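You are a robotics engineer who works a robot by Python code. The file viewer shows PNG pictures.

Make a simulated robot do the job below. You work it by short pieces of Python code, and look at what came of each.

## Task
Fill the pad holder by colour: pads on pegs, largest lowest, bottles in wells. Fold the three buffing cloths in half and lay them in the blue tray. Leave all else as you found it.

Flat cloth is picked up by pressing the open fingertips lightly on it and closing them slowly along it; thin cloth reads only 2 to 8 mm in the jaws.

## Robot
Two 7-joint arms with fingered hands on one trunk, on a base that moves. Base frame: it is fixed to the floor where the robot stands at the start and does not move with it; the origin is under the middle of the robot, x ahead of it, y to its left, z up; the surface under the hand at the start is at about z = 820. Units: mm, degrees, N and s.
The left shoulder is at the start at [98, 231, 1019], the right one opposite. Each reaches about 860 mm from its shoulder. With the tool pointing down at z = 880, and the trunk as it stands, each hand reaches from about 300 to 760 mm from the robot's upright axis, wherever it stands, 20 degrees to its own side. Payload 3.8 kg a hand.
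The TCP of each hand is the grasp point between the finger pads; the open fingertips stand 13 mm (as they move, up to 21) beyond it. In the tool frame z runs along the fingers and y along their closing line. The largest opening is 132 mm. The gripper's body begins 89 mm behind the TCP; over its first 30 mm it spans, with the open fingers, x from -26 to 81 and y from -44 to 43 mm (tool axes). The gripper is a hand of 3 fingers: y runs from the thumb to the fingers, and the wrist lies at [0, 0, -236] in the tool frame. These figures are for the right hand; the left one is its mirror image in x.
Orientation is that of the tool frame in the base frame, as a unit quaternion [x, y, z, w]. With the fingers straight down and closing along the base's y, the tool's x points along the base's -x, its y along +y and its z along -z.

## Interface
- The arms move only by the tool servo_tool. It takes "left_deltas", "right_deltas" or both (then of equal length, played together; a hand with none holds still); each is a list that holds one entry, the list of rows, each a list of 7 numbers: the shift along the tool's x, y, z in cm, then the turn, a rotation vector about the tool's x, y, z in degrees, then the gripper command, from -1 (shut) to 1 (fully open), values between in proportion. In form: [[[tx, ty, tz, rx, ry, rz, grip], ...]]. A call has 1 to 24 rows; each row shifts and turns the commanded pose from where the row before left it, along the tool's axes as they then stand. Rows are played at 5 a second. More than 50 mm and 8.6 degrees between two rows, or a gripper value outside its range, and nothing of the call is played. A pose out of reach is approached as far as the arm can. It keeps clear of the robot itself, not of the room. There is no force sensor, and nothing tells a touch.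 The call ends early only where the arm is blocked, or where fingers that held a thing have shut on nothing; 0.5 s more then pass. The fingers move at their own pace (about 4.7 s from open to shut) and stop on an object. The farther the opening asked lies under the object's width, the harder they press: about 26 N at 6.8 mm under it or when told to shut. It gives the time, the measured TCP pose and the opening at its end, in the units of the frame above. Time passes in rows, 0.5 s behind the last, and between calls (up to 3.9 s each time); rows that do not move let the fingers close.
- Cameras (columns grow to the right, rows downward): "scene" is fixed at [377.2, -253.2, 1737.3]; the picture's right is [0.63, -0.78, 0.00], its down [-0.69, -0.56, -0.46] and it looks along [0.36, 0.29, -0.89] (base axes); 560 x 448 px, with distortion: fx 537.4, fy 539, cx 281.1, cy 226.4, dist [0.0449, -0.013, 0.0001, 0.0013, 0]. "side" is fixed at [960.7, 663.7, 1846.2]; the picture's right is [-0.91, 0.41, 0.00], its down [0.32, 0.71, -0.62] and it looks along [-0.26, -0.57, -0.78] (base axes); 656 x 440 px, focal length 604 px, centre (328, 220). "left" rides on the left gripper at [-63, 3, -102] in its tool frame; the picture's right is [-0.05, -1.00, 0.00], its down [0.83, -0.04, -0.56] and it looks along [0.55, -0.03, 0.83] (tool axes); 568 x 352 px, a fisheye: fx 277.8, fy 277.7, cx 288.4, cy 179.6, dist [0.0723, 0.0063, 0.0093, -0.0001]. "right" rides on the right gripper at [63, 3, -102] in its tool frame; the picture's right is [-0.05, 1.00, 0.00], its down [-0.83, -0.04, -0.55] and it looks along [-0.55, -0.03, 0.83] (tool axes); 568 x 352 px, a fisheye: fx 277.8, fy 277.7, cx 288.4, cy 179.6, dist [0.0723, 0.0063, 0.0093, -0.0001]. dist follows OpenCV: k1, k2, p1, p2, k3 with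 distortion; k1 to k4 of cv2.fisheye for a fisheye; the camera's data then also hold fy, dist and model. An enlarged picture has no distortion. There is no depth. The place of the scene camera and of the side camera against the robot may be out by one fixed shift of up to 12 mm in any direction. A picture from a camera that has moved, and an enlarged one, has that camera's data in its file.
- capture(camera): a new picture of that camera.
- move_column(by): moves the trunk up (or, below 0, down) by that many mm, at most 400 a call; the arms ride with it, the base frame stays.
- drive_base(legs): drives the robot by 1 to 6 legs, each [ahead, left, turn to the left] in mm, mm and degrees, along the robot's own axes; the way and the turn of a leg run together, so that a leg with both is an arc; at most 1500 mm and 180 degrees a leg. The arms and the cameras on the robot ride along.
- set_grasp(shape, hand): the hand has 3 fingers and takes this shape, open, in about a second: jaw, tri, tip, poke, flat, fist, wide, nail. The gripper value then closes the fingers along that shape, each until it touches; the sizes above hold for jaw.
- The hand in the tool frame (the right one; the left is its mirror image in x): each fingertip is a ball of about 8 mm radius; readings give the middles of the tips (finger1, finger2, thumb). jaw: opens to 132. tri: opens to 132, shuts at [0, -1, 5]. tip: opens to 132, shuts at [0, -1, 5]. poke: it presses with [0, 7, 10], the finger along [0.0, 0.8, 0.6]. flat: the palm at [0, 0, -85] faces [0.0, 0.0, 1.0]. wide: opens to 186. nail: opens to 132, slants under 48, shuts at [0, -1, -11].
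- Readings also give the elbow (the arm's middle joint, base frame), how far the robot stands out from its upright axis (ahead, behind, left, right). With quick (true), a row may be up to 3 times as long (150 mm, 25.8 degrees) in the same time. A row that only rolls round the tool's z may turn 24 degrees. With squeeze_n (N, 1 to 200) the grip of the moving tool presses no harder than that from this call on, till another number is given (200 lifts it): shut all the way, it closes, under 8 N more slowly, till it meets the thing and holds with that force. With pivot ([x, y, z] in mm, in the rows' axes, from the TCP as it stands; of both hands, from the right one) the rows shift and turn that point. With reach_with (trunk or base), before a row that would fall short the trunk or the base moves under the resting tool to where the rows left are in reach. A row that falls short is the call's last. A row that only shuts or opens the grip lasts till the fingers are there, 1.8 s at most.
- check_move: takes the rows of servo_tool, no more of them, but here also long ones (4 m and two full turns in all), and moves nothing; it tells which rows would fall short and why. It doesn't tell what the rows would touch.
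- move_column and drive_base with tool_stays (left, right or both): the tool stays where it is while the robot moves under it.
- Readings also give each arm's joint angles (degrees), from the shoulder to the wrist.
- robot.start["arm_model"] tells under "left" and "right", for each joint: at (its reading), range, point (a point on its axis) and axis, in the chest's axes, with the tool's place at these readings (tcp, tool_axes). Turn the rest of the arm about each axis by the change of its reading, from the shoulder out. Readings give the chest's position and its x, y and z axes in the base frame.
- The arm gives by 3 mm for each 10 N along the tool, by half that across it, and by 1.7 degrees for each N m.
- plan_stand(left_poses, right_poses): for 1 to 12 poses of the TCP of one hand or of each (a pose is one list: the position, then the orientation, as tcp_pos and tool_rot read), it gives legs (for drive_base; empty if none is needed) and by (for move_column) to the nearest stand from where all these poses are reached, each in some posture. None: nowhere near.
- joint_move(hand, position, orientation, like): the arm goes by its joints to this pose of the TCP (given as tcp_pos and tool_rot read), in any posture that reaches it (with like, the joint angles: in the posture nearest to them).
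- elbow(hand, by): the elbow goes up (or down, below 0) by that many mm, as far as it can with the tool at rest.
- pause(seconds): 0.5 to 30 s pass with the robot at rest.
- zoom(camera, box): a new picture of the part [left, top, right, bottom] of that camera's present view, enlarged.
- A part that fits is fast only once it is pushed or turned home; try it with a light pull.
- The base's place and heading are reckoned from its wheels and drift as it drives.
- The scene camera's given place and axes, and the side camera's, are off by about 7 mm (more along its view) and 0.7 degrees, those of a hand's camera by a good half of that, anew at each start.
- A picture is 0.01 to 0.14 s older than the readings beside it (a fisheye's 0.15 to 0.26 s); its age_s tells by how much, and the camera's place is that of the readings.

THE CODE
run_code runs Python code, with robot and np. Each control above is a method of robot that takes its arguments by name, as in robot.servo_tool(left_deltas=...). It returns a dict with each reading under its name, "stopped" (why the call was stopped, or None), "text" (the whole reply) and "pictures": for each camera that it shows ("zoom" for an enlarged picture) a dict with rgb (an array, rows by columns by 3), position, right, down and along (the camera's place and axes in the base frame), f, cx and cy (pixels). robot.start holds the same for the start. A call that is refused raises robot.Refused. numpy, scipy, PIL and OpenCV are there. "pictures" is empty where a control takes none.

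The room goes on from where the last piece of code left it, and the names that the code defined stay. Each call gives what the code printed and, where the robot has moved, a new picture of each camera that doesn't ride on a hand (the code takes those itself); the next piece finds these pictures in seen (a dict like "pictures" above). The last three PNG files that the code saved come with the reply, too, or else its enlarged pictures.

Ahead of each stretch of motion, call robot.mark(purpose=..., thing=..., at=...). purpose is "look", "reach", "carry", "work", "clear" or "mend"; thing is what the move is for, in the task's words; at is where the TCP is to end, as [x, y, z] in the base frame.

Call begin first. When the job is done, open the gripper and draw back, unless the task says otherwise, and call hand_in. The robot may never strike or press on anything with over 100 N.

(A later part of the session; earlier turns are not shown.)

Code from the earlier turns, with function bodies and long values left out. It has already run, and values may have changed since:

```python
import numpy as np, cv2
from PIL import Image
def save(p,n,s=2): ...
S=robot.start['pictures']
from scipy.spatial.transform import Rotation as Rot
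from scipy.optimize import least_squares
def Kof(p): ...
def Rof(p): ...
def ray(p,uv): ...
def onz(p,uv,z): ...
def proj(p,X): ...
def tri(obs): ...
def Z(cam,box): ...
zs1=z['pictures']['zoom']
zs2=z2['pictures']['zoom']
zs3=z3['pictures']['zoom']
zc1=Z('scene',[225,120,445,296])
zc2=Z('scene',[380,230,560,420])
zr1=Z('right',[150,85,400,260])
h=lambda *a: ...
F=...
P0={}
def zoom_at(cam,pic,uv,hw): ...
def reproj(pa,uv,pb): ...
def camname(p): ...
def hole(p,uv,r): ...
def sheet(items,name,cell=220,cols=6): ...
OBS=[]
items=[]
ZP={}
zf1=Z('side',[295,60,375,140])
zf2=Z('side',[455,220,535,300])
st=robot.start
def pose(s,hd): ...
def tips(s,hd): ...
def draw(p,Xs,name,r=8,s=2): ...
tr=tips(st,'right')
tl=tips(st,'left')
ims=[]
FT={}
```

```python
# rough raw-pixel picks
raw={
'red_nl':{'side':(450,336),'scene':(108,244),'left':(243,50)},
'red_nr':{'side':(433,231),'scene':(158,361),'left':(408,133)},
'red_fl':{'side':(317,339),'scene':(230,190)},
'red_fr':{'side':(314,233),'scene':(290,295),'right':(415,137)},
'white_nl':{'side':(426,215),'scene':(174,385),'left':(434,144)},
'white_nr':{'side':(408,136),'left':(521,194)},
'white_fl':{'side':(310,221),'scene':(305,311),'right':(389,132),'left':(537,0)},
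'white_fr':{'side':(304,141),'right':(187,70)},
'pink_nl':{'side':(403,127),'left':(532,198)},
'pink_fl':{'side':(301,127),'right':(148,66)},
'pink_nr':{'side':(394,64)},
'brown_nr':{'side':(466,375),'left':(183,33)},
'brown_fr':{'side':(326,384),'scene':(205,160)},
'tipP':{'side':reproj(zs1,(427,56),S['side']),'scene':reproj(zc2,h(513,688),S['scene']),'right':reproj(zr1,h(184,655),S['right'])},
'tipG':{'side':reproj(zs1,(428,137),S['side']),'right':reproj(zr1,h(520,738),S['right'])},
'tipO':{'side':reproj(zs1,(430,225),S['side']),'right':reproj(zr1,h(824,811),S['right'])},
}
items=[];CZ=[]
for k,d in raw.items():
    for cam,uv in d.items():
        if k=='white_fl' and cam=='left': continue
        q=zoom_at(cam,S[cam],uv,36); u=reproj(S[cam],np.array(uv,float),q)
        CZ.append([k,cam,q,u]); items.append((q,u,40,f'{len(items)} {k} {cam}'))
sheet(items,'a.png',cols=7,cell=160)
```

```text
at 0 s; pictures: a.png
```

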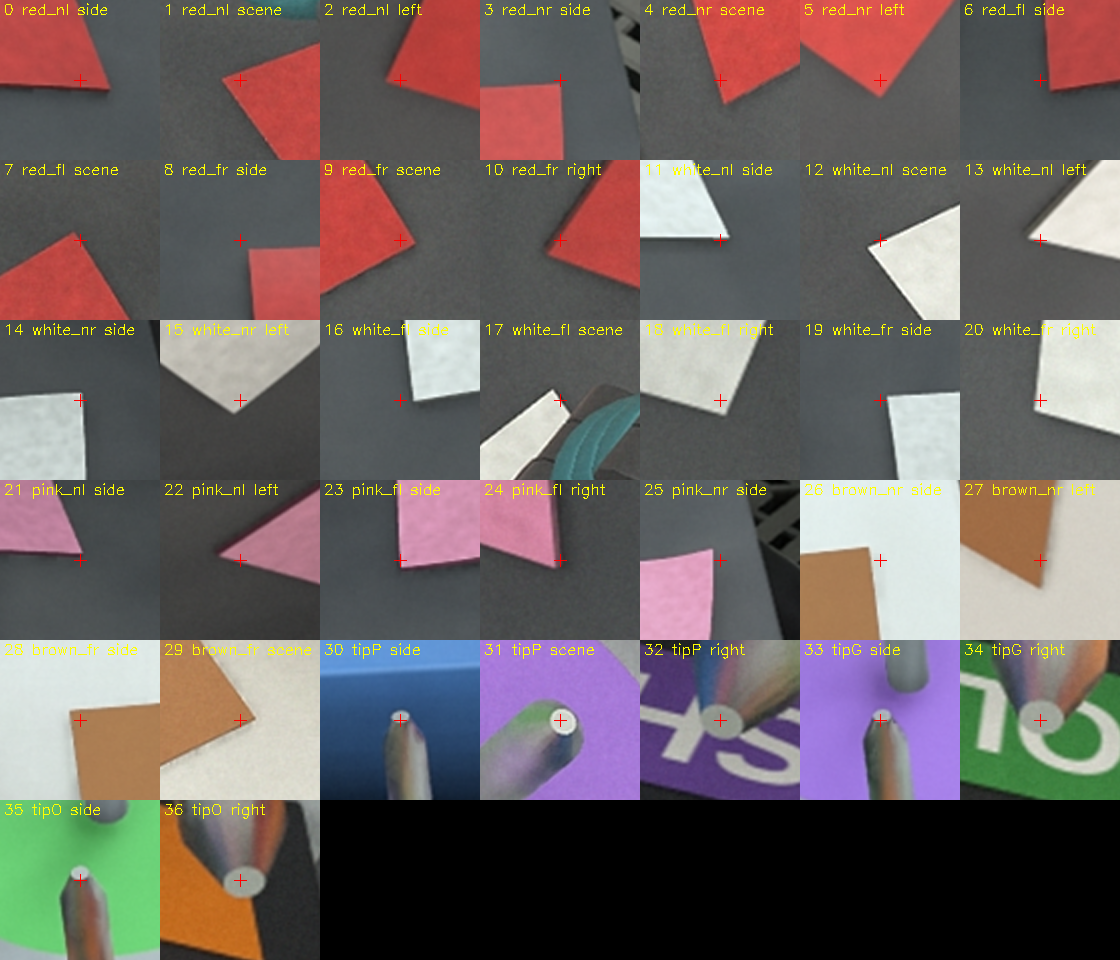

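```python
pk=[(109,89),(223,79),(388,80),(560,84),(725,103),(880,96),(1050,90),
(74,232),(249,250),(415,243),(548,254),(729,237),(868,247),(1029,237),
(82,393),(234,413),(414,401),(553,390),(725,415),(887,396),(1034,410),
(81,553),(219,553),(401,567),(555,568),(713,549),(868,547),(1041,587),
(70,711),(255,718),(401,716),(563,721),(722,721),(881,715),(1041,717),(80,873),(244,882)]
def unsheet(items,pk,cols,cell):
    out=[]
    for i,((p,uv,hw,lab),(a,b)) in enumerate(zip(items,pk)):
        s=cell/(2*hw); out.append(uv+(np.array([a-i%cols*cell,b-i//cols*cell])-cell/2)/s)
    return out
for c,u in zip(CZ,unsheet(items,pk,7,160)): OBS.append((c[0],c[1],c[2],u))
# each obs stored as: name, cam, tool pose (or None), cam pos, ray, sigma(mm at the point or rad), group id
DB=[]
def addobs(name,cam,pic,uv,s=None,sig=0.4,gid=0):
    DB.append(dict(n=name,cam=cam,T=pose(s,cam) if cam in('left','right') else None,o=np.array(pic['position'],float),d=ray(pic,uv)[0],sig=sig,g=gid))
for k,cam,q,u in OBS: addobs(k,cam,q,u,st,0.5)
for k in ['bP','bG','bO','wP','wG','wO']:
    for p,uv in F[k]: addobs(k,camname(p),p,np.array(uv,float),st,0.8)
# fingertips (known points)
KN={}
def kn(name,X,cam,pic,uv,sig): KN[name]=X; addobs(name,cam,pic,np.array(uv,float),st,sig)
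def un(i,a,b):
    q=FT[i];hh,ww=q['rgb'].shape[:2]; return q,(a-(i%3)*400+ww//2-200,b-(i//3)*400+hh//2-200)
kn('rf1',tr[0],'side',*un(0,218,210),2.5);kn('rf2',tr[1],'side',*un(0,154,230),2.5);kn('rth',tr[2],'side',*un(1,587,220),2.5)
i1=int(np.argmax(tl[:2,0]))
kn('lf1',tl[i1],'side',*un(2,964,232),2.5);kn('lf2',tl[1-i1],'side',*un(2,1045,196),2.5)
kn('lth',tl[2],'scene',*un(5,927,592),2.5);kn('lf2',tl[1-i1],'scene',*un(4,478,617),2.5)
print(tr,tl)
def corr(cam,x,ob):
    # x: 6 params (shift, rotvec deg) ; for hands in tool frame
    dR=Rot.from_rotvec(np.radians(x[3:]))
    if ob['T'] is None: return ob['o']+x[:3],dR.apply(ob['d'])
    p,R=ob['T']; return ob['o']+R.apply(x[:3]),(R*dR*R.inv()).apply(ob['d'])
cams=['scene','side','left','right']
PADS=['pS','pM','pL','gS','gM','gL','oS','oM','oL']
def BA(verbose=True):
    global CP,PT,GL
    names=sorted({o['n'] for o in DB if o['n'] not in KN})
    X0=[]
    for n in names:
        os_=[o for o in DB if o['n']==n]; o=os_[0]
        zz=P0[n][2] if n in P0 else 820
        X0.append(o['o']+o['d']*(zz-o['o'][2])/o['d'][2])
    x0=np.r_[np.zeros(24),[820,20,900,110],np.ravel(X0)]
    def f(x,out=False):
        C={c:x[6*i:6*i+6] for i,c in enumerate(cams)}; zt,hp,ztip,hb=x[24:28]
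        P=dict(zip(names,x[28:].reshape(-1,3)));P.update(KN); r=[]; rep=[]
        for o in DB:
            oo,d=corr(o['cam'],C[o['cam']],o); e=np.cross(P[o['n']]-oo,d); r+=list(e/o['sig']); rep.append(np.linalg.norm(e))
        for c in cams:
            r+=list(C[c][:3]/(8 if c in('scene','side') else 2.5))+list(C[c][3:]/(0.5 if c in('scene','side') else 0.35))
        for n in names:
            if n.split('_')[0] in('red','white','pink'): r.append((P[n][2]-zt-1.5)/0.5)
            if n in PADS: r.append((P[n][2]-zt-hp)/0.3)
            if n.startswith('tip'): r.append((P[n][2]-ztip)/0.2)
            if n in('bP','bG','bO'): r.append((P[n][2]-zt-hb)/0.3)
        r.append((zt-820)/4)
        if out: return C,P,(zt,hp,ztip,hb),rep
        return np.array(r)
    sol=least_squares(f,x0,loss='soft_l1')
    CP,PT,GL,rep=f(sol.x,True)
    if verbose:
        for c in cams: print(c,np.round(CP[c],2).tolist())
        print(GL)
        for n in names+list(KN): print(n,PT[n],[(o['cam'],round(e,1)) for o,e in zip(DB,rep) if o['n']==n])
BA()
```

```text
[[ 555.  -148.1 1019.1]
 [ 579.6 -147.9 1018.4]
 [ 565.9 -297.5 1019.9]] [[ 513.9  281.6 1056.1]
 [ 489.4  281.3 1056.9]
 [ 501.   131.9 1058.1]]
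scene [3.65, -6.93, -9.46, -0.06, -0.04, -0.71]
side [2.36, -7.95, -0.68, -0.11, 0.06, -0.62]
left [-2.35, 1.13, -0.54, -0.02, -0.18, -0.01]
right [-2.01, -1.52, -0.14, 0.07, -0.3, -0.62]
(np.float64(817.4642309734501), np.float64(20.25882416852728), np.float64(904.3463126504344), np.float64(105.61949876704402))
bG [ 940.5 -114.3  923. ] [('side', np.float64(0.3)), ('scene', np.float64(0.3))]
bO [ 866.6 -301.4  923.1] [('side', np.float64(0.2)), ('scene', np.float64(0.2))]
bP [754.4  78.9 923.1] [('side', np.float64(0.3)), ('scene', np.float64(0.3))]
brown_fr [776.7 246.7 818.1] [('side', np.float64(0.1)), ('scene', np.float64(0.1))]
brown_nr [539.9 338.  818.1] [('side', np.float64(0.0)), ('left', np.float64(0.0))]
gL [871.  -72.3 837.7] [('side', np.float64(0.0)), ('scene', np.float64(0.1)), ('right', np.float64(0.1))]
gM [ 822.3 -384.   837.7] [('side', np.float64(0.1)), ('scene', np.float64(0.1)), ('right', np.float64(0.2))]
gS [775.2 136.4 837.7] [('side', np.float64(0.1)), ('scene', np.float64(0.1))]
oL [733.5 -48.7 837.7] [('side', np.float64(0.1)), ('scene', np.float64(0.1))]
oM [817.   68.  837.7] [('side', np.float64(0.0)), ('scene', np.float64(0.0))]
oS [860.7  19.9 837.7] [('side', np.float64(0.0)), ('scene', np.float64(0.1))]
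pL [944.6   6.8 837.7] [('side', np.float64(0.0)), ('scene', np.float64(0.0))]
pM [ 895.8 -186.4  837.7] [('side', np.float64(0.0)), ('scene', np.float64(0.0)), ('right', np.float64(0.1))]
pS [935.9  81.5 837.7] [('side', np.float64(0.0)), ('scene', np.float64(0.0))]
pink_fl [ 548.5 -384.7  818.9] [('side', np.float64(0.1)), ('right', np.float64(0.1))]
pink_nl [ 317.3 -280.5  818.9] [('side', np.float64(0.1)), ('left', np.float64(0.2))]
pink_nr [ 215.  -514.4  819. ] [('side', np.float64(0.0))]
red_fl [752.9 163.3 819. ] [('side', np.float64(0.0)), ('scene', np.float64(0.0))]
red_fr [654.8 -67.6 819. ] [('side', np.float64(0.0)), ('scene', np.float64(0.0)), ('right', np.float64(0.0))]
red_nl [520.5 264.9 818.9] [('side', np.float64(0.1)), ('scene', np.float64(0.1)), ('left', np.float64(0.1))]
red_nr [422.3  34.  818.9] [('side', np.float64(0.0)), ('scene', np.float64(0.0)), ('left', np.float64(0.1))]
tipG [ 693.5 -259.   904.3] [('side', np.float64(0.1)), ('right', np.float64(0.1))]
tipO [ 722.4 -181.6  904.3] [('side', np.float64(0.0)), ('right', np.float64(0.0))]
tipP [ 664.4 -336.2  904.4] [('side', np.float64(0.0)), ('scene', np.float64(0.1)), ('right', np.float64(0.1))]
wG [ 766.  -286.5  859. ] [('side', np.float64(0.1)), ('scene', np.float64(0.2)), ('right', np.float64(0.2))]
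wO [ 795.  -209.2  859.1] [('side', np.float64(0.3)), ('right', np.float64(0.3))]
wP [ 736.6 -363.6  860. ] [('side', np.float64(0.2)), ('scene', np.float64(0.3)), ('right', np.float64(0.4))]
white_fl [ 647.5 -102.7  819. ] [('side', np.float64(0.0)), ('scene', np.float64(0.2)), ('right', np.float64(0.2))]
white_fr [ 559.5 -338.1  819. ] [('side', np.float64(0.1)), ('right', np.float64(0.0))]
white_nl [410.7 -11.2 819. ] [('side', np.float64(0.1)), ('scene', np.float64(0.1)), ('left', np.float64(0.0))]
white_nr [ 322.  -247.3  819. ] [('side', np.float64(0.1)), ('left', np.float64(0.2))]
rf1 [ 555.  -148.1 1019.1] [('side', np.float64(0.9))]
rf2 [ 579.6 -147.9 1018.4] [('side', np.float64(1.3))]
rth [ 565.9 -297.5 1019.9] [('side', np.float64(0.6))]
lf1 [ 513.9  281.6 1056.1] [('side', np.float64(0.9))]
lf2 [ 489.4  281.3 1056.9] [('side', np.float64(1.0)), ('scene', np.float64(0.9))]
lth [ 501.   131.9 1058.1] [('scene', np.float64(1.6))]
at 0 s; pictures: none, as the robot has not moved
```

```python
def fix(p,cam,s=None):
    x=CP[cam]; q=dict(p); dR=Rot.from_rotvec(np.radians(x[3:]))
    if cam in('left','right'):
        _,R=pose(s,cam); q['position']=p['position']+R.apply(x[:3]); dR=R*dR*R.inv()
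    else: q['position']=p['position']+x[:3]
    for a in('right','down','along'): q[a]=dR.apply(np.array(p[a],float))
    return q
ZT=GL[0]
e=PT['tipO']-PT['tipP']; print('peg line',np.degrees(np.arctan2(e[1],e[0]))-90,np.linalg.norm(e))
side=fix(S['side'],'side');scene=fix(S['scene'],'scene');rt=fix(S['right'],'right',st)
print('table corners',onz(side,[(178,66),(396,56),(466,352),(146,345),(160,200)],ZT))
print(onz(scene,[(351,108),(90,236),(556,351),(180,405)],ZT))
a3=fix(zs3,'side');a1=fix(zs1,'side');a2=fix(zs2,'side');c2=fix(zc2,'scene');c1=fix(zc1,'scene');r1=fix(zr1,'right',st)
print('tray far-left rim',tri([(a3,(55,214)),(c2,h(1060,560))]))
for zz in(850,860,870): print(zz,onz(a3,[(55,214),(304,202),(295,40),(70,50)],zz))
print('tray bottom',onz(a3,[(64,241),(304,228)],ZT))
print('holder',tri([(a1,(517,85)),(r1,h(131,256))]),tri([(a1,(532,336)),(r1,h(1008,517))]))
print('block',tri([(a1,(293,72)),(c2,h(794,654)),(r1,h(75,796))]),tri([(a1,(366,70)),(r1,h(82,663))]),tri([(a1,(363,315)),(r1,h(852,848))]))
def dia(p,X,a,b): return np.linalg.norm(onz(p,a,X[2])-onz(p,b,X[2]))
print('L',dia(c1,PT['oL'],h(348,680),h(520,680)),'M',dia(c1,PT['oM'],h(259,350),h(385,350)),'S',dia(c1,PT['oS'],h(443,342),h(537,342)))
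print('well',dia(r1,PT['wG'],h(407,821),h(531,821)),dia(a1,PT['wG'],(298,187),(353,187)))
print('bottle',dia(c1,[0,0,900],h(139,360),h(243,360)),'cap',dia(c1,PT['bP'],h(153,320),h(226,320)))
q=Z('side',[160,35,310,150]);save(q,'a.png');ztray=fix(q,'side')
q=Z('side',[270,255,330,320]);save(q,'b.png');zbot=fix(q,'side')
```

```text
peg line -20.567071721383172 165.13354762246865
table corners [[ 755.  -755.7  817.5]
 [ 191.9 -541.3  817.5]
 [ 514.1  302.   817.5]
 [1048.1   35.8  817.5]
 [ 928.9 -302.9  817.5]]
[[1069.7   92.8  817.5]
 [ 512.8  302.1  817.5]
 [ 855.2 -476.2  817.5]
 [ 395.6  -40.7  817.5]]
tray far-left rim (array([ 834.2, -465.4,  862.9]), array([1.8, 1.8]))
850 [[ 833.6 -482.1  850. ]
 [ 579.4 -384.3  850. ]
 [ 474.2 -663.   850. ]
 [ 733.4 -761.9  850. ]]
860 [[ 834.9 -470.7  860. ]
 [ 583.2 -373.8  860. ]
 [ 479.1 -649.8  860. ]
 [ 735.7 -747.7  860. ]]
870 [[ 836.2 -459.3  870. ]
 [ 587.1 -363.4  870. ]
 [ 484.  -636.5  870. ]
 [ 738.  -733.4  870. ]]
tray bottom [[ 832.7 -472.5  817.5]
 [ 583.5 -378.7  817.5]]
holder (array([ 590.7, -354.6,  830. ]), array([0.6, 0.6])) (array([ 678.3, -120.1,  830.4]), array([0.3, 0.3]))
block (array([ 748.5, -408.4,  860. ]), array([0.2, 0.3, 0.4])) (array([ 697.8, -389.5,  858.9]), array([0.7, 0.7])) (array([ 782.5, -163.8,  859.1]), array([0.7, 0.7]))
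L 61.51502676670661 M 47.99228414965228 S 35.86723698065165
well 39.49635806414166 39.25170299618939
bottle 36.7634482890288 cap 25.28406932256805
at 0 s; pictures: a.png, b.png
```

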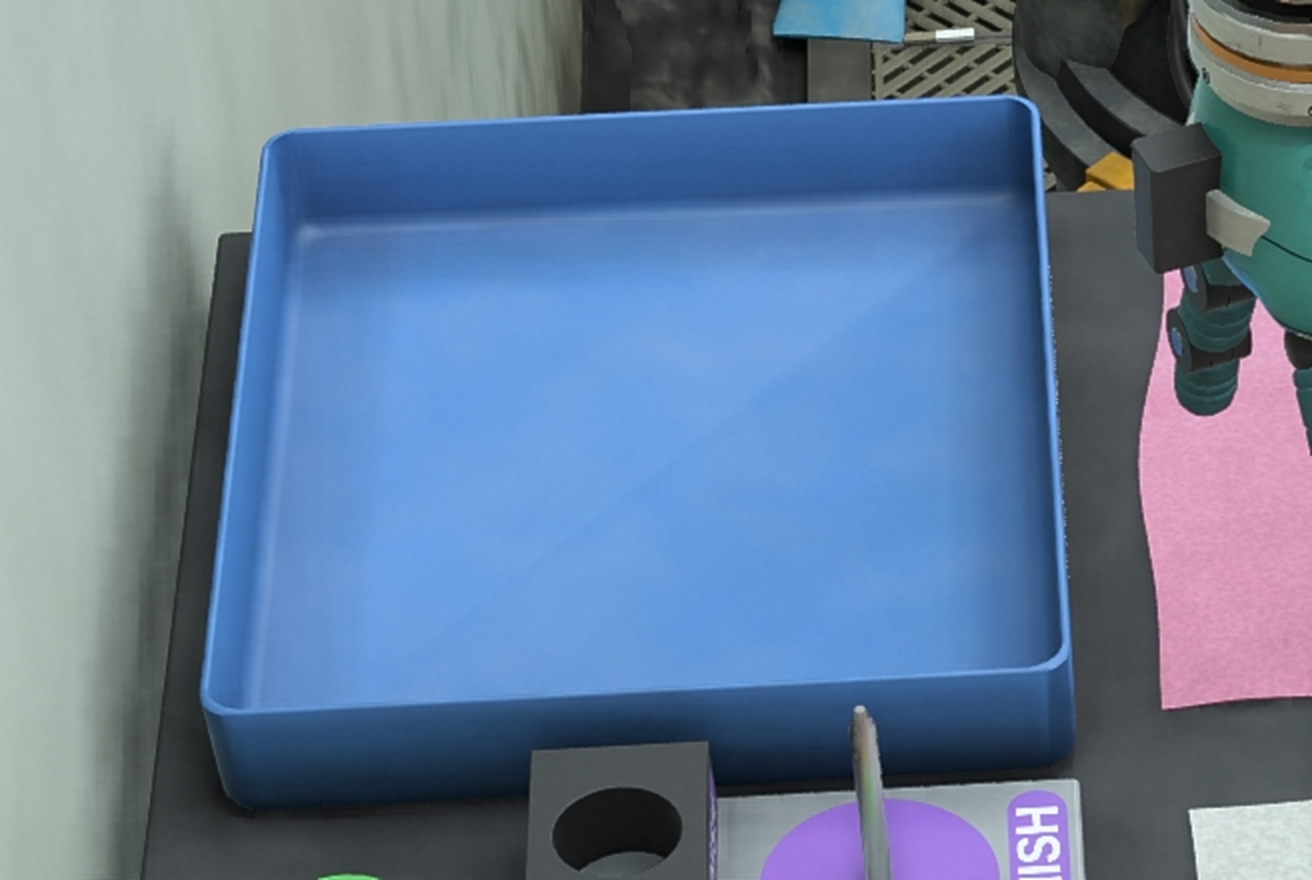

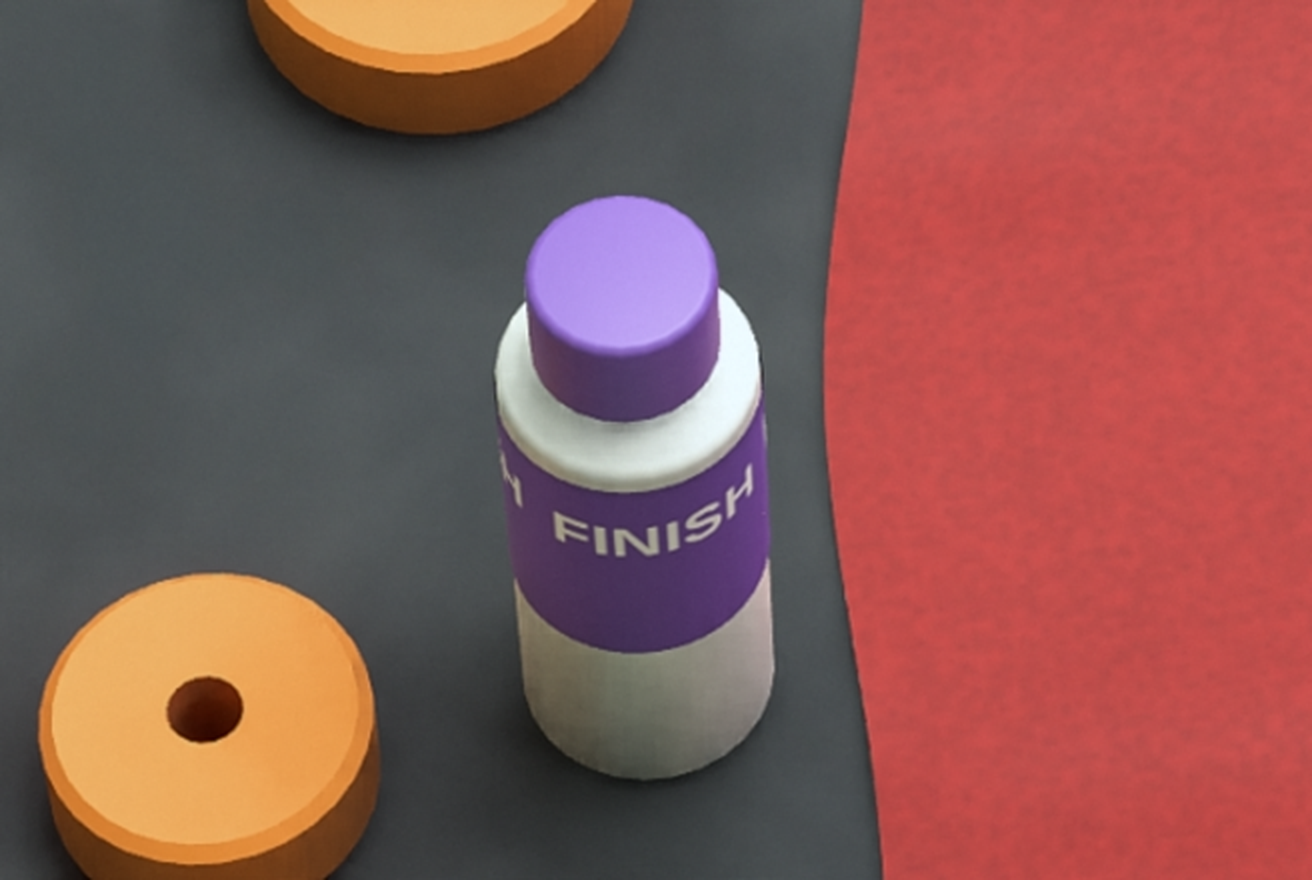

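```python
TH=np.radians(-20.6); U=np.array([np.cos(TH),np.sin(TH),0]);V=np.array([-np.sin(TH),np.cos(TH),0]);W=np.array([0,0,1.])
def T(X): X=np.array(X,float); return np.stack([X@U,X@V,X@W],-1)
def B(u,v,z): return u*U+v*V+z*W
for k in PT: 
    if k not in KN: print(k,T(PT[k]))
lf=fix(S['left'],'left',st)
print('toe L',tri([(side,(491,362)),(lf,(307,125))]),'toe R',tri([(side,(461,312)),(lf,(352,128))]))
print('knee L',tri([(side,(524,305)),(lf,(316,170))]),'knee R',tri([(side,(480,250)),(lf,(378,171))]))
def Rdown(yaw):
    # tool y along table direction at angle yaw (deg, from +v, ccw)
    return Rot.from_euler('z',np.degrees(TH)+yaw,degrees=True)*Rot.from_quat([0,1,0,0])
def P7(X,R): return list(map(float,X))+list(map(float,R.as_quat()))
ps=[P7([*PT[k][:2],830],Rdown(20)) for k in PADS]+[P7([*PT[k][:2],905],Rdown(20)) for k in('bG','bO')]+[P7([*PT['tipP'][:2],930],Rdown(30))]
print(robot.plan_stand(right_poses=ps)['text'])
q=Z('side',[380,0,656,220]);save(q,'a.png');zside_r=fix(q,'side')
q=Z('side',[430,150,656,390]);save(q,'b.png')
q=Z('left',[400,130,568,352]);save(q,'c.png')
```

```text
bG [920.6 223.9 923. ]
bO [917.3  22.8 923.1]
bP [678.5 339.3 923.1]
brown_fr [640.2 504.2 818.1]
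brown_nr [386.5 506.4 818.1]
gL [840.7 238.8 837.7]
gM [904.8 -70.1 837.7]
gS [677.7 400.4 837.7]
oL [703.7 212.4 837.7]
oM [740.8 351.2 837.7]
oS [798.6 321.4 837.7]
pL [881.8 338.7 837.7]
pM [904.2 140.7 837.7]
pS [847.4 405.5 837.7]
pink_fl [ 648.8 -167.1  818.9]
pink_nl [ 395.7 -151.   818.9]
pink_nr [ 382.3 -405.8  819. ]
red_fl [647.4 417.7 819. ]
red_fr [636.7 167.1 819. ]
red_nl [394.  431.1 818.9]
red_nr [383.3 180.4 818.9]
tipG [740.3   1.6 904.3]
tipO [740.1  84.2 904.3]
tipP [740.2 -80.9 904.4]
wG [817.8   1.3 859. ]
wO [817.7  83.9 859.1]
wP [817.4 -81.2 860. ]
white_fl [642.2 131.7 819. ]
white_fr [ 642.7 -119.6  819. ]
white_nl [388.4 134.1 819. ]
white_nr [ 388.4 -118.2  819. ]
toe L (array([123.7, 107.5,  66.3]), array([8.9, 8.9])) toe R (array([113.3, -89.8,  59.1]), array([3.1, 3.1]))
knee L (array([ 86.2,  94.8, 372.3]), array([5.3, 5.3])) knee R (array([  68.8, -137.9,  333.7]), array([4.1, 4.1]))
legs: [[225.0, 0.0, 0.0], [0.0, 0.0, 60.0]]
by: 100.0
at 0 s; pictures: scene, side, a.png, b.png, c.png
```

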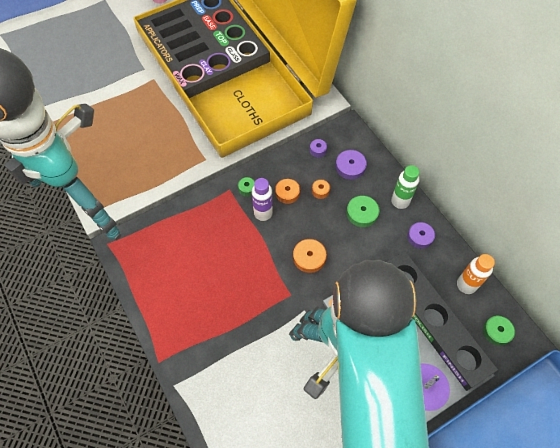

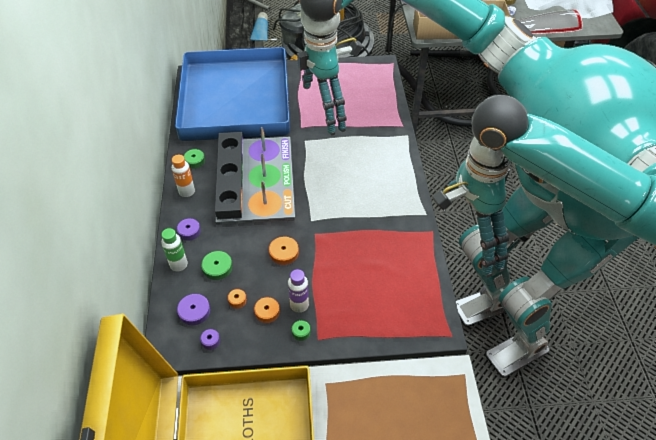

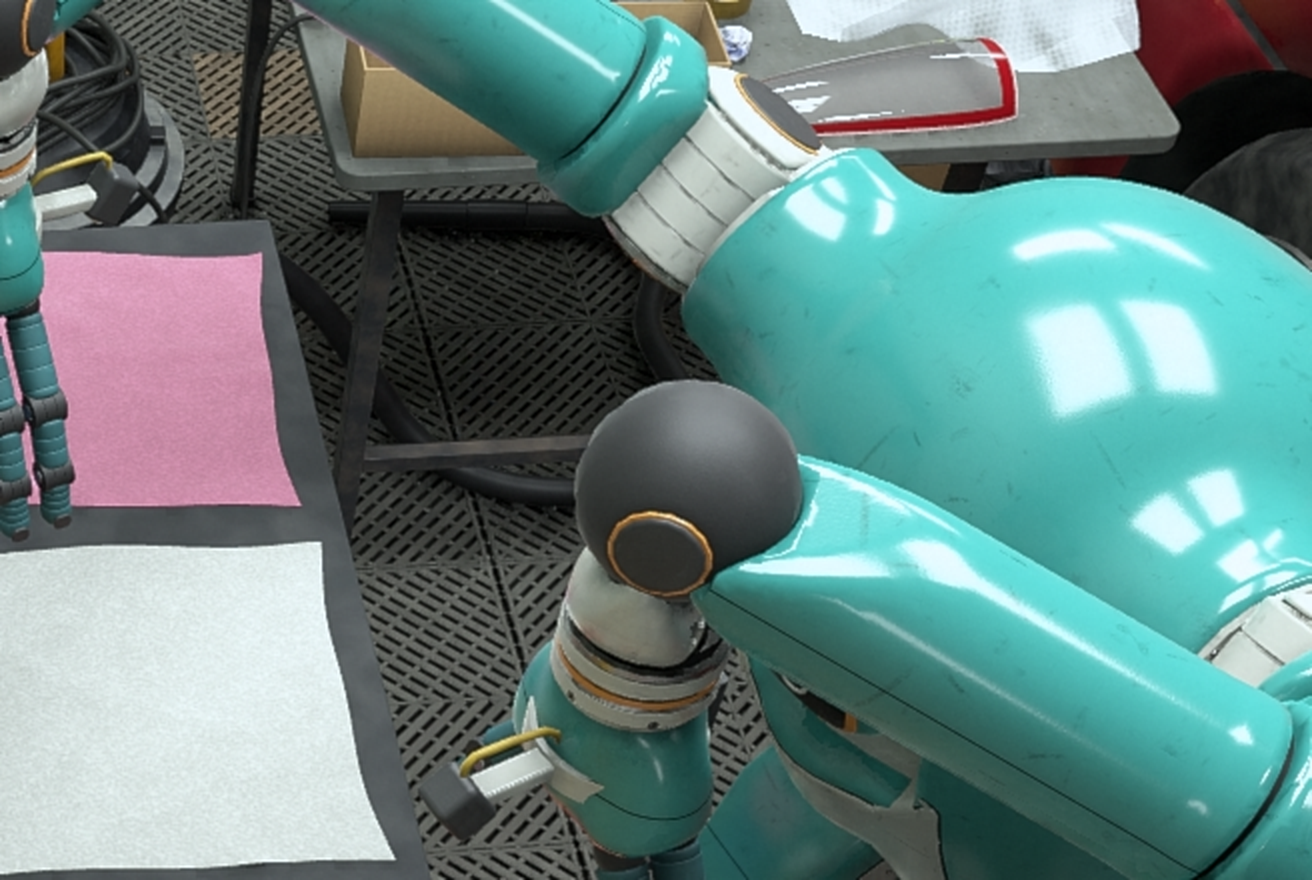

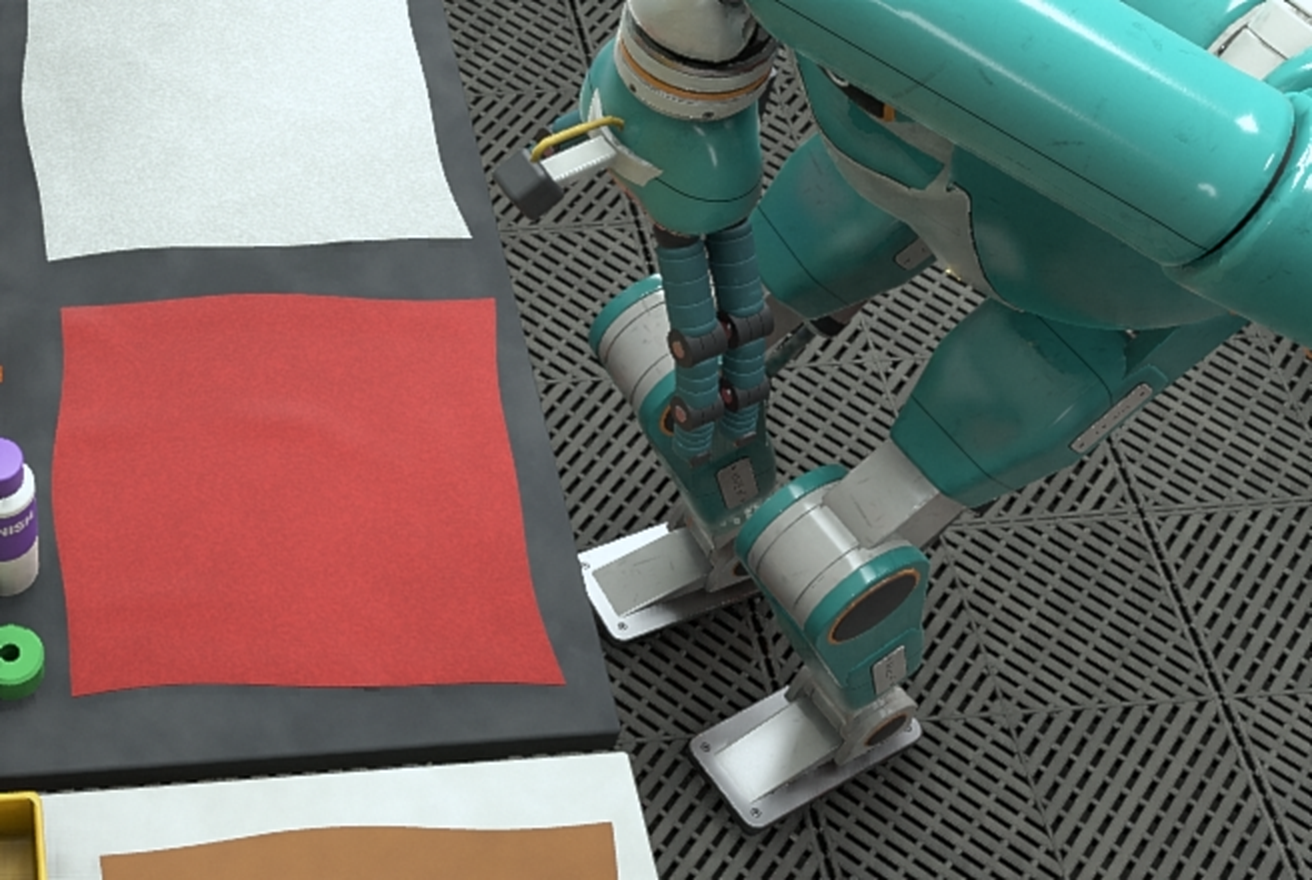

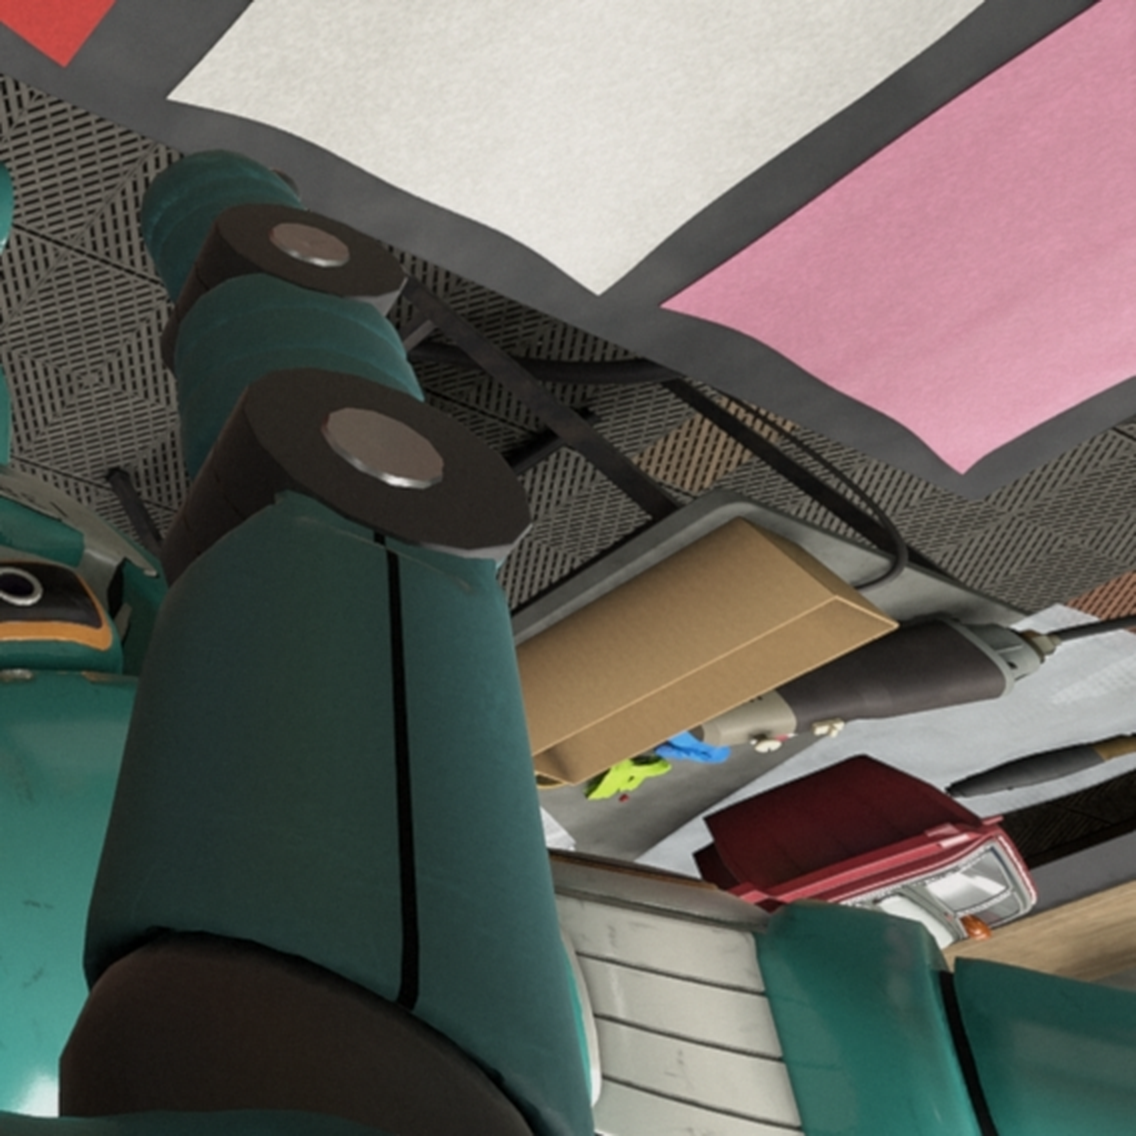

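```python
lz=fix(q,'left',st)
X,r=tri([(zside_r,h(345,185)),(lz,h(725,492))]);print('side table corner',T(X),r)
print('toes',onz(side,[(487,353),(500,375),(456,301),(466,324)],15))
print('side table leg foot',T(onz(zside_r,h(345,540),0)))
def to_now(X,R,stand):
    # target as it would be seen from the stand, expressed for the robot where it now stands
    b=B(stand[0],stand[1],0); hd=np.degrees(TH)+stand[2]
    x,y,a=st['robot x, y, heading']
    Rr=Rot.from_euler('z',a-hd,degrees=True)
    return Rr.apply(X-b)+[x,y,0],Rr*R
def targets(yaw):
    t=[(k,np.r_[PT[k][:2],833],Rdown(yaw)) for k in ['gM','pM','pL','pS','gS']]
    t+=[(k+'up',np.r_[PT[k][:2],950],Rdown(yaw)) for k in ['gM','tipP']]
    t+=[(k,np.r_[PT[k][:2],990],Rdown(yaw)) for k in ['bG','bO','wP']]
    return t
for stand in [(150,300,20.6),(170,300,20.6),(140,290,35),(160,290,35),(150,250,30)]:
    out=[]
    for k,X,R in targets(35):
        r=robot.plan_stand(right_poses=[P7(*to_now(X,R,stand))])
        out.append((k,r['legs'],r['by']))
    print(stand,out)
```

```text
side table corner [ 218.5 -852.7  550.6] [0.4 0.4]
toes [[ 102.8   58.3   15. ]
 [ 109.2  140.6   15. ]
 [  87.2 -153.8   15. ]
 [ 105.8  -62.2   15. ]]
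side table leg foot [ 136.4 -973.9    0. ]
(150, 300, 20.6) [('gM', [[75.0, -150.0, 0.0]], 0.0), ('pM', [[75.0, -75.0, 0.0]], 0.0), ('pL', [[150.0, 0.0, 0.0]], 0.0), ('pS', [[150.0, 0.0, 0.0]], 0.0), ('gS', [], 0.0), ('gMup', [[150.0, -75.0, 0.0]], 0.0), ('tipPup', [], 0.0), ('bG', [[150.0, -75.0, 0.0]], 0.0), ('bO', [[150.0, -75.0, 0.0]], 0.0), ('wP', [[75.0, -75.0, 0.0]], 0.0)]
(170, 300, 20.6) [('gM', [[75.0, -75.0, 0.0]], 0.0), ('pM', [[75.0, 0.0, 0.0]], 0.0), ('pL', [[75.0, 0.0, 0.0]], 0.0), ('pS', [[75.0, 75.0, 0.0]], 0.0), ('gS', [], 0.0), ('gMup', [[150.0, -75.0, 0.0]], 0.0), ('tipPup', [], 0.0), ('bG', [[150.0, 0.0, 0.0]], 0.0), ('bO', [[150.0, -75.0, 0.0]], 0.0), ('wP', [[75.0, -75.0, 0.0]], 0.0)]
(140, 290, 35) [('gM', [[75.0, -75.0, 0.0]], 0.0), ('pM', [[75.0, 0.0, 0.0]], 0.0), ('pL', [[75.0, 0.0, 0.0]], 0.0), ('pS', [[75.0, 0.0, 0.0]], 0.0), ('gS', [], 0.0), ('gMup', [[75.0, -150.0, 0.0]], 0.0), ('tipPup', [], 0.0), ('bG', [[150.0, 0.0, 0.0]], 0.0), ('bO', [[75.0, -75.0, 0.0]], 100.0), ('wP', [[0.0, -75.0, 0.0]], 0.0)]
(160, 290, 35) [('gM', [[75.0, -75.0, 0.0]], 0.0), ('pM', [[0.0, -75.0, 0.0]], 0.0), ('pL', [[75.0, 0.0, 0.0]], 0.0), ('pS', [[75.0, 0.0, 0.0]], 0.0), ('gS', [], 0.0), ('gMup', [[75.0, -75.0, 0.0]], 0.0), ('tipPup', [], 0.0), ('bG', [[75.0, -75.0, 0.0]], 0.0), ('bO', [[75.0, -75.0, 0.0]], 0.0), ('wP', [[0.0, -75.0, 0.0]], 0.0)]
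(150, 250, 30) [('gM', [[75.0, -75.0, 0.0]], 0.0), ('pM', [[75.0, 0.0, 0.0]], 0.0), ('pL', [[150.0, 0.0, 0.0]], 0.0), ('pS', [[150.0, 0.0, 0.0]], 0.0), ('gS', [], 0.0), ('gMup', [[75.0, -75.0, 0.0]], 0.0), ('tipPup', [], 0.0), ('bG', [[150.0, 0.0, 0.0]], 0.0), ('bO', [[75.0, -75.0, 0.0]], 100.0), ('wP', [[0.0, -75.0, 0.0]], 0.0)]
at 0 s; pictures: scene, side
```

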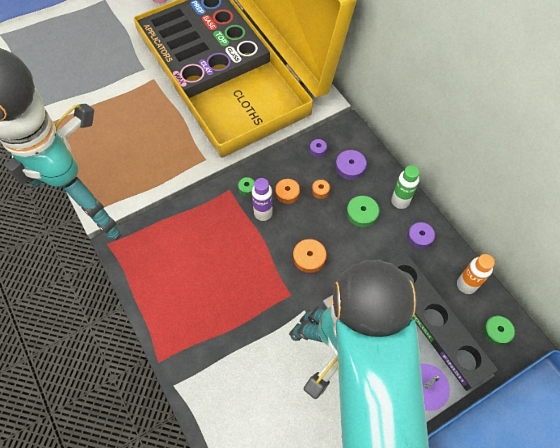

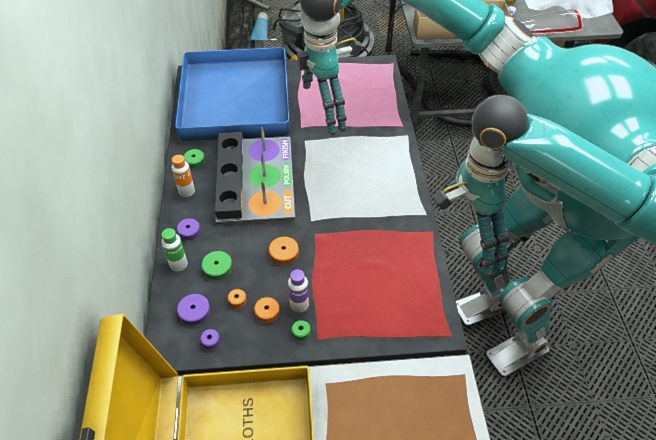

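```python
def row(p0,R0,p1,R1,g):
    return list(R0.inv().apply(p1-p0)/10)+list(np.degrees((R0.inv()*R1).as_rotvec()))+[g]
pr,Rr_=pose(st,'right')
for z_ in (833,950,990):
  for x in (640,660,680,700,720):
    r=robot.check_move(right_deltas=[[row(pr,Rr_,np.array([x,-231,z_]),Rr_,1)]])
    print(z_,x,r['text'][:330].replace('\n',' | '))
print(r.keys())
```

```text
833 640 every row is in reach | right fingertips at the last pose, as now bent (base frame): [[628.0, -157.0, 828.0], [652.0, -157.0, 828.0], [640.0, -306.0, 829.0]]
833 660 every row is in reach | right fingertips at the last pose, as now bent (base frame): [[648.0, -157.0, 828.0], [672.0, -157.0, 828.0], [660.0, -306.0, 829.0]]
833 680 every row is in reach | right fingertips at the last pose, as now bent (base frame): [[668.0, -157.0, 828.0], [692.0, -157.0, 828.0], [680.0, -306.0, 829.0]]
833 700 every row is in reach | right fingertips at the last pose, as now bent (base frame): [[688.0, -157.0, 828.0], [712.0, -157.0, 828.0], [700.0, -306.0, 829.0]]
833 720 every row is in reach | right fingertips at the last pose, as now bent (base frame): [[708.0, -157.0, 828.0], [732.0, -157.0, 828.0], [720.0, -306.0, 829.0]]
950 640 every row is in reach | right fingertips at the last pose, as now bent (base frame): [[628.0, -157.0, 945.0], [652.0, -157.0, 945.0], [640.0, -306.0, 946.0]]
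950 660 every row is in reach | right fingertips at the last pose, as now bent (base frame): [[648.0, -157.0, 945.0], [672.0, -157.0, 945.0], [660.0, -306.0, 946.0]]
950 680 every row is in reach | right fingertips at the last pose, as now bent (base frame): [[668.0, -157.0, 945.0], [692.0, -157.0, 945.0], [680.0, -306.0, 946.0]]
950 700 every row is in reach | right fingertips at the last pose, as now bent (base frame): [[688.0, -157.0, 945.0], [712.0, -157.0, 945.0], [700.0, -306.0, 946.0]]
950 720 right hand would fall short: row 1 (row 1: the arm is stretched; short by 27.0 mm and 0.0 degrees; no clear posture reaches the last pose from here; it does with the base 100.0 mm ahead and 0.0 to the left; it does with the tool turned by [21.0, -21.0, 0.0] degrees about the base axes; with reach_with the robot looks for a place
990 640 every row is in reach | right fingertips at the last pose, as now bent (base frame): [[629.0, -157.0, 985.0], [653.0, -157.0, 985.0], [640.0, -306.0, 986.0]]
990 660 every row is in reach | right fingertips at the last pose, as now bent (base frame): [[649.0, -157.0, 985.0], [673.0, -157.0, 985.0], [660.0, -306.0, 986.0]]
990 680 every row is in reach | right fingertips at the last pose, as now bent (base frame): [[669.0, -157.0, 985.0], [693.0, -157.0, 985.0], [680.0, -306.0, 986.0]]
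990 700 right hand would fall short: row 1 (row 1: the arm is stretched; short by 16.0 mm and 0.0 degrees; no clear posture reaches the last pose from here; it does with the base 100.0 mm ahead and 0.0 to the left; it does with the tool turned by [0.0, -15.0, 0.0] degrees about the base axes; with reach_with the robot looks for a place 
990 720 right hand would fall short: row 1 (row 1: the arm is stretched; short by 38.0 mm and 0.0 degrees; no clear posture reaches the last pose from here; it does with the base 100.0 mm ahead and 0.0 to the left; it does with the tool turned by [21.0, -21.0, 0.0] degrees about the base axes; with reach_with the robot looks for a place
dict_keys(['stopped', 'text', 'right hand would fall short', 'right fingertips at the last pose, as now bent (base frame)', 'pictures'])
at 0 s; pictures: scene, side
```

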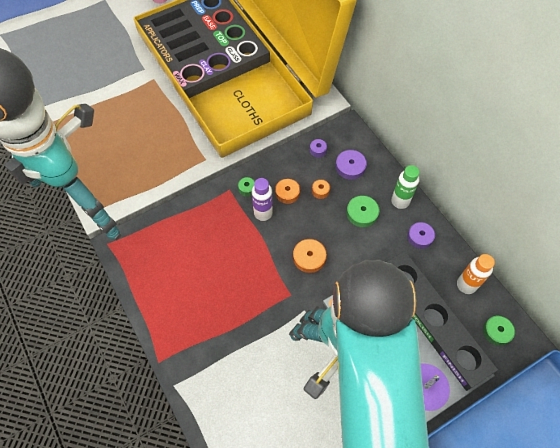

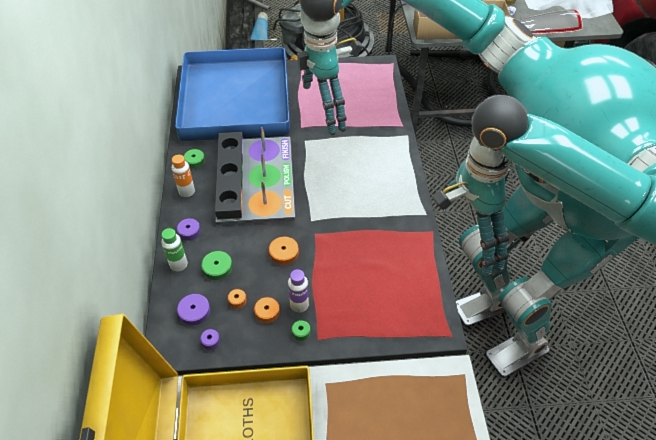

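```python
qk=Z('left',[270,100,430,330]);save(qk,'a.png');qk=fix(qk,'left',st)
qs=Z('side',[450,200,600,380]);save(qs,'b.png');qs=fix(qs,'side')
```

```text
at 0 s; pictures: a.png, b.png
```

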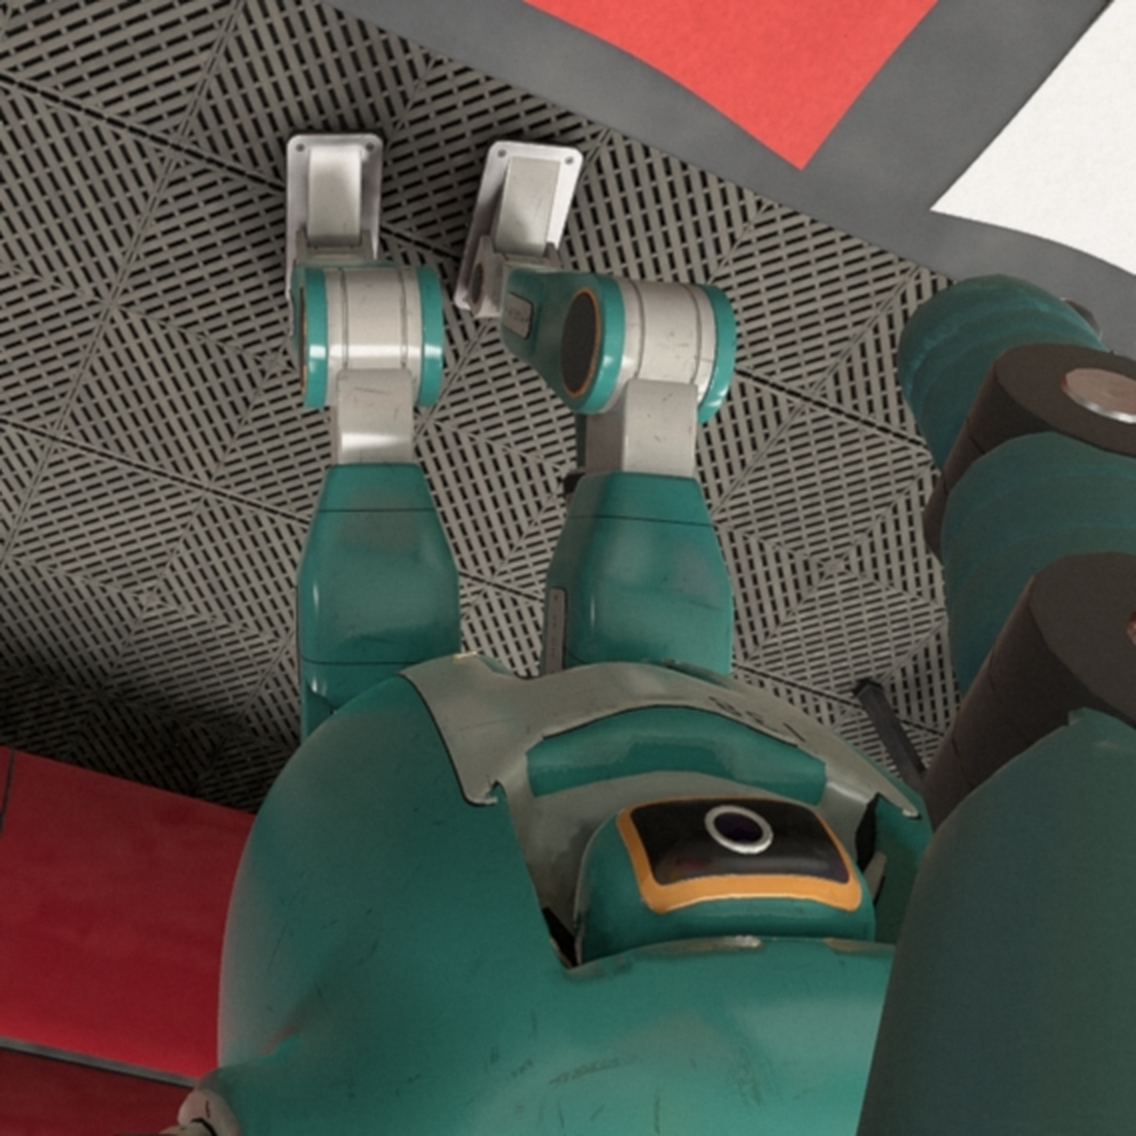

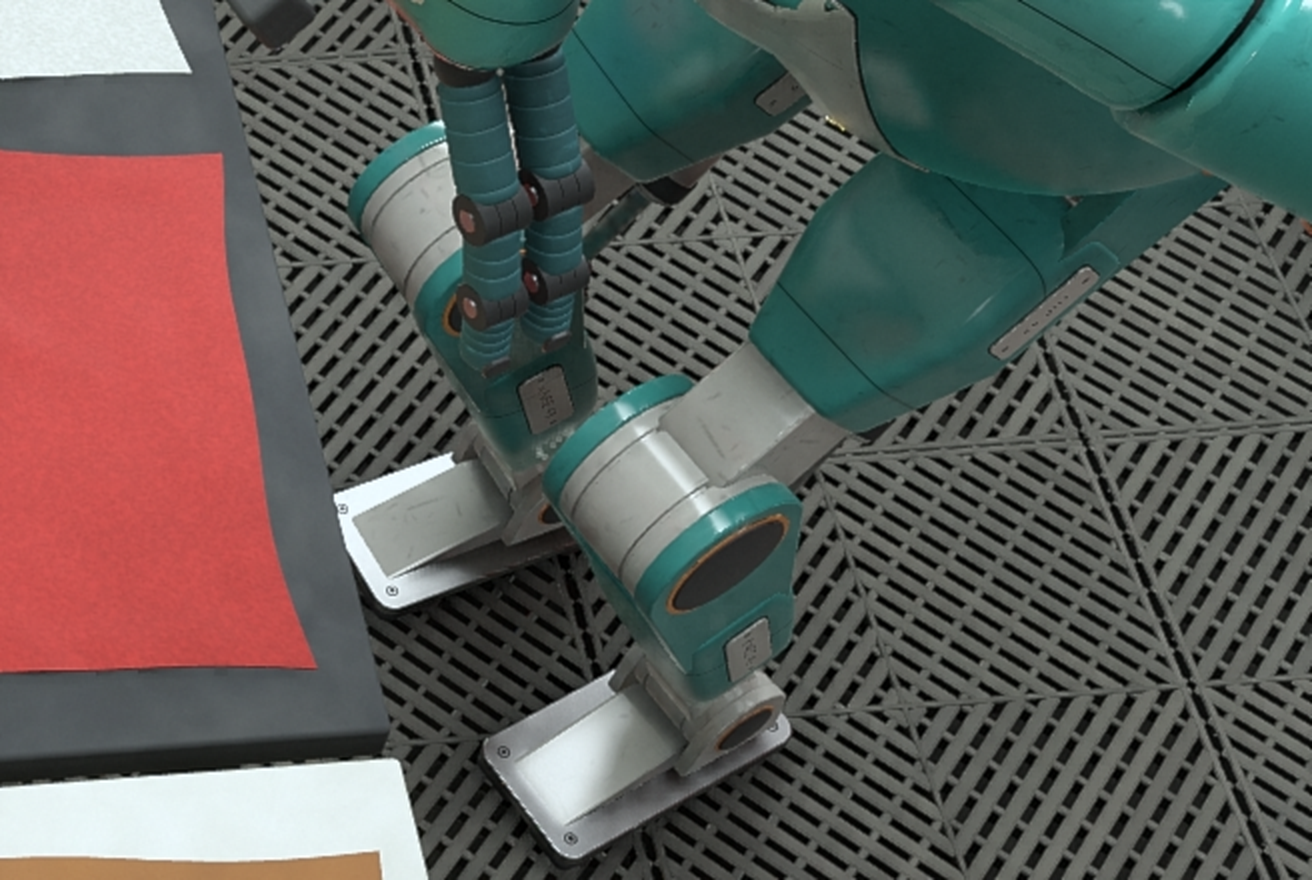

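```python
for n,a,b in [('toe screw outer',(301,147),(570,838)),('toe screw inner',(369,147),(503,751)),('L knee outer cap',(303,340),(727,563)),('R knee inner cap',(580,342),(497,283)),('belly',(465,655),(836,122)),('chest notch',(494,790),(840,5))]:
    print(n,tri([(qk,h(*a)),(qs,h(*b))]))
d=ray(qk,h(580,291))[0];o=qk['position'];print(o+d*(-55-o[1])/d[1]);d=ray(qk,h(580,342))[0];print(o+d*(-55-o[1])/d[1]);d=ray(qk,h(590,274))[0];print(o+d*(-58-o[1])/d[1])
d=ray(qk,h(738,829))[0];print('chest cam',o+d*(0-o[1])/d[1])
d=ray(qk,h(640,663))[0];print('belly',o+d*(0-o[1])/d[1])
```

```text
toe screw outer (array([ 90.2, 138.8,  24.3]), array([3.6, 3.6]))
toe screw inner (array([97.3, 70.7, 32. ]), array([4.1, 4.1]))
L knee outer cap (array([105.6, 152.6, 418.7]), array([2.9, 2.9]))
R knee inner cap (array([141.8, -33.8, 466.7]), array([1.6, 1.6]))
belly (array([ 65.4,  67.2, 688.3]), array([0.4, 0.4]))
chest notch (array([128.2,  84.2, 827.1]), array([0.3, 0.3]))
[132.9 -55.  382.1]
[103.9 -55.  407.8]
[150.  -58.  386.4]
chest cam [165.1   0.  870.5]
belly [132.5   0.  753.6]
at 0 s; pictures: none, as the robot has not moved
```

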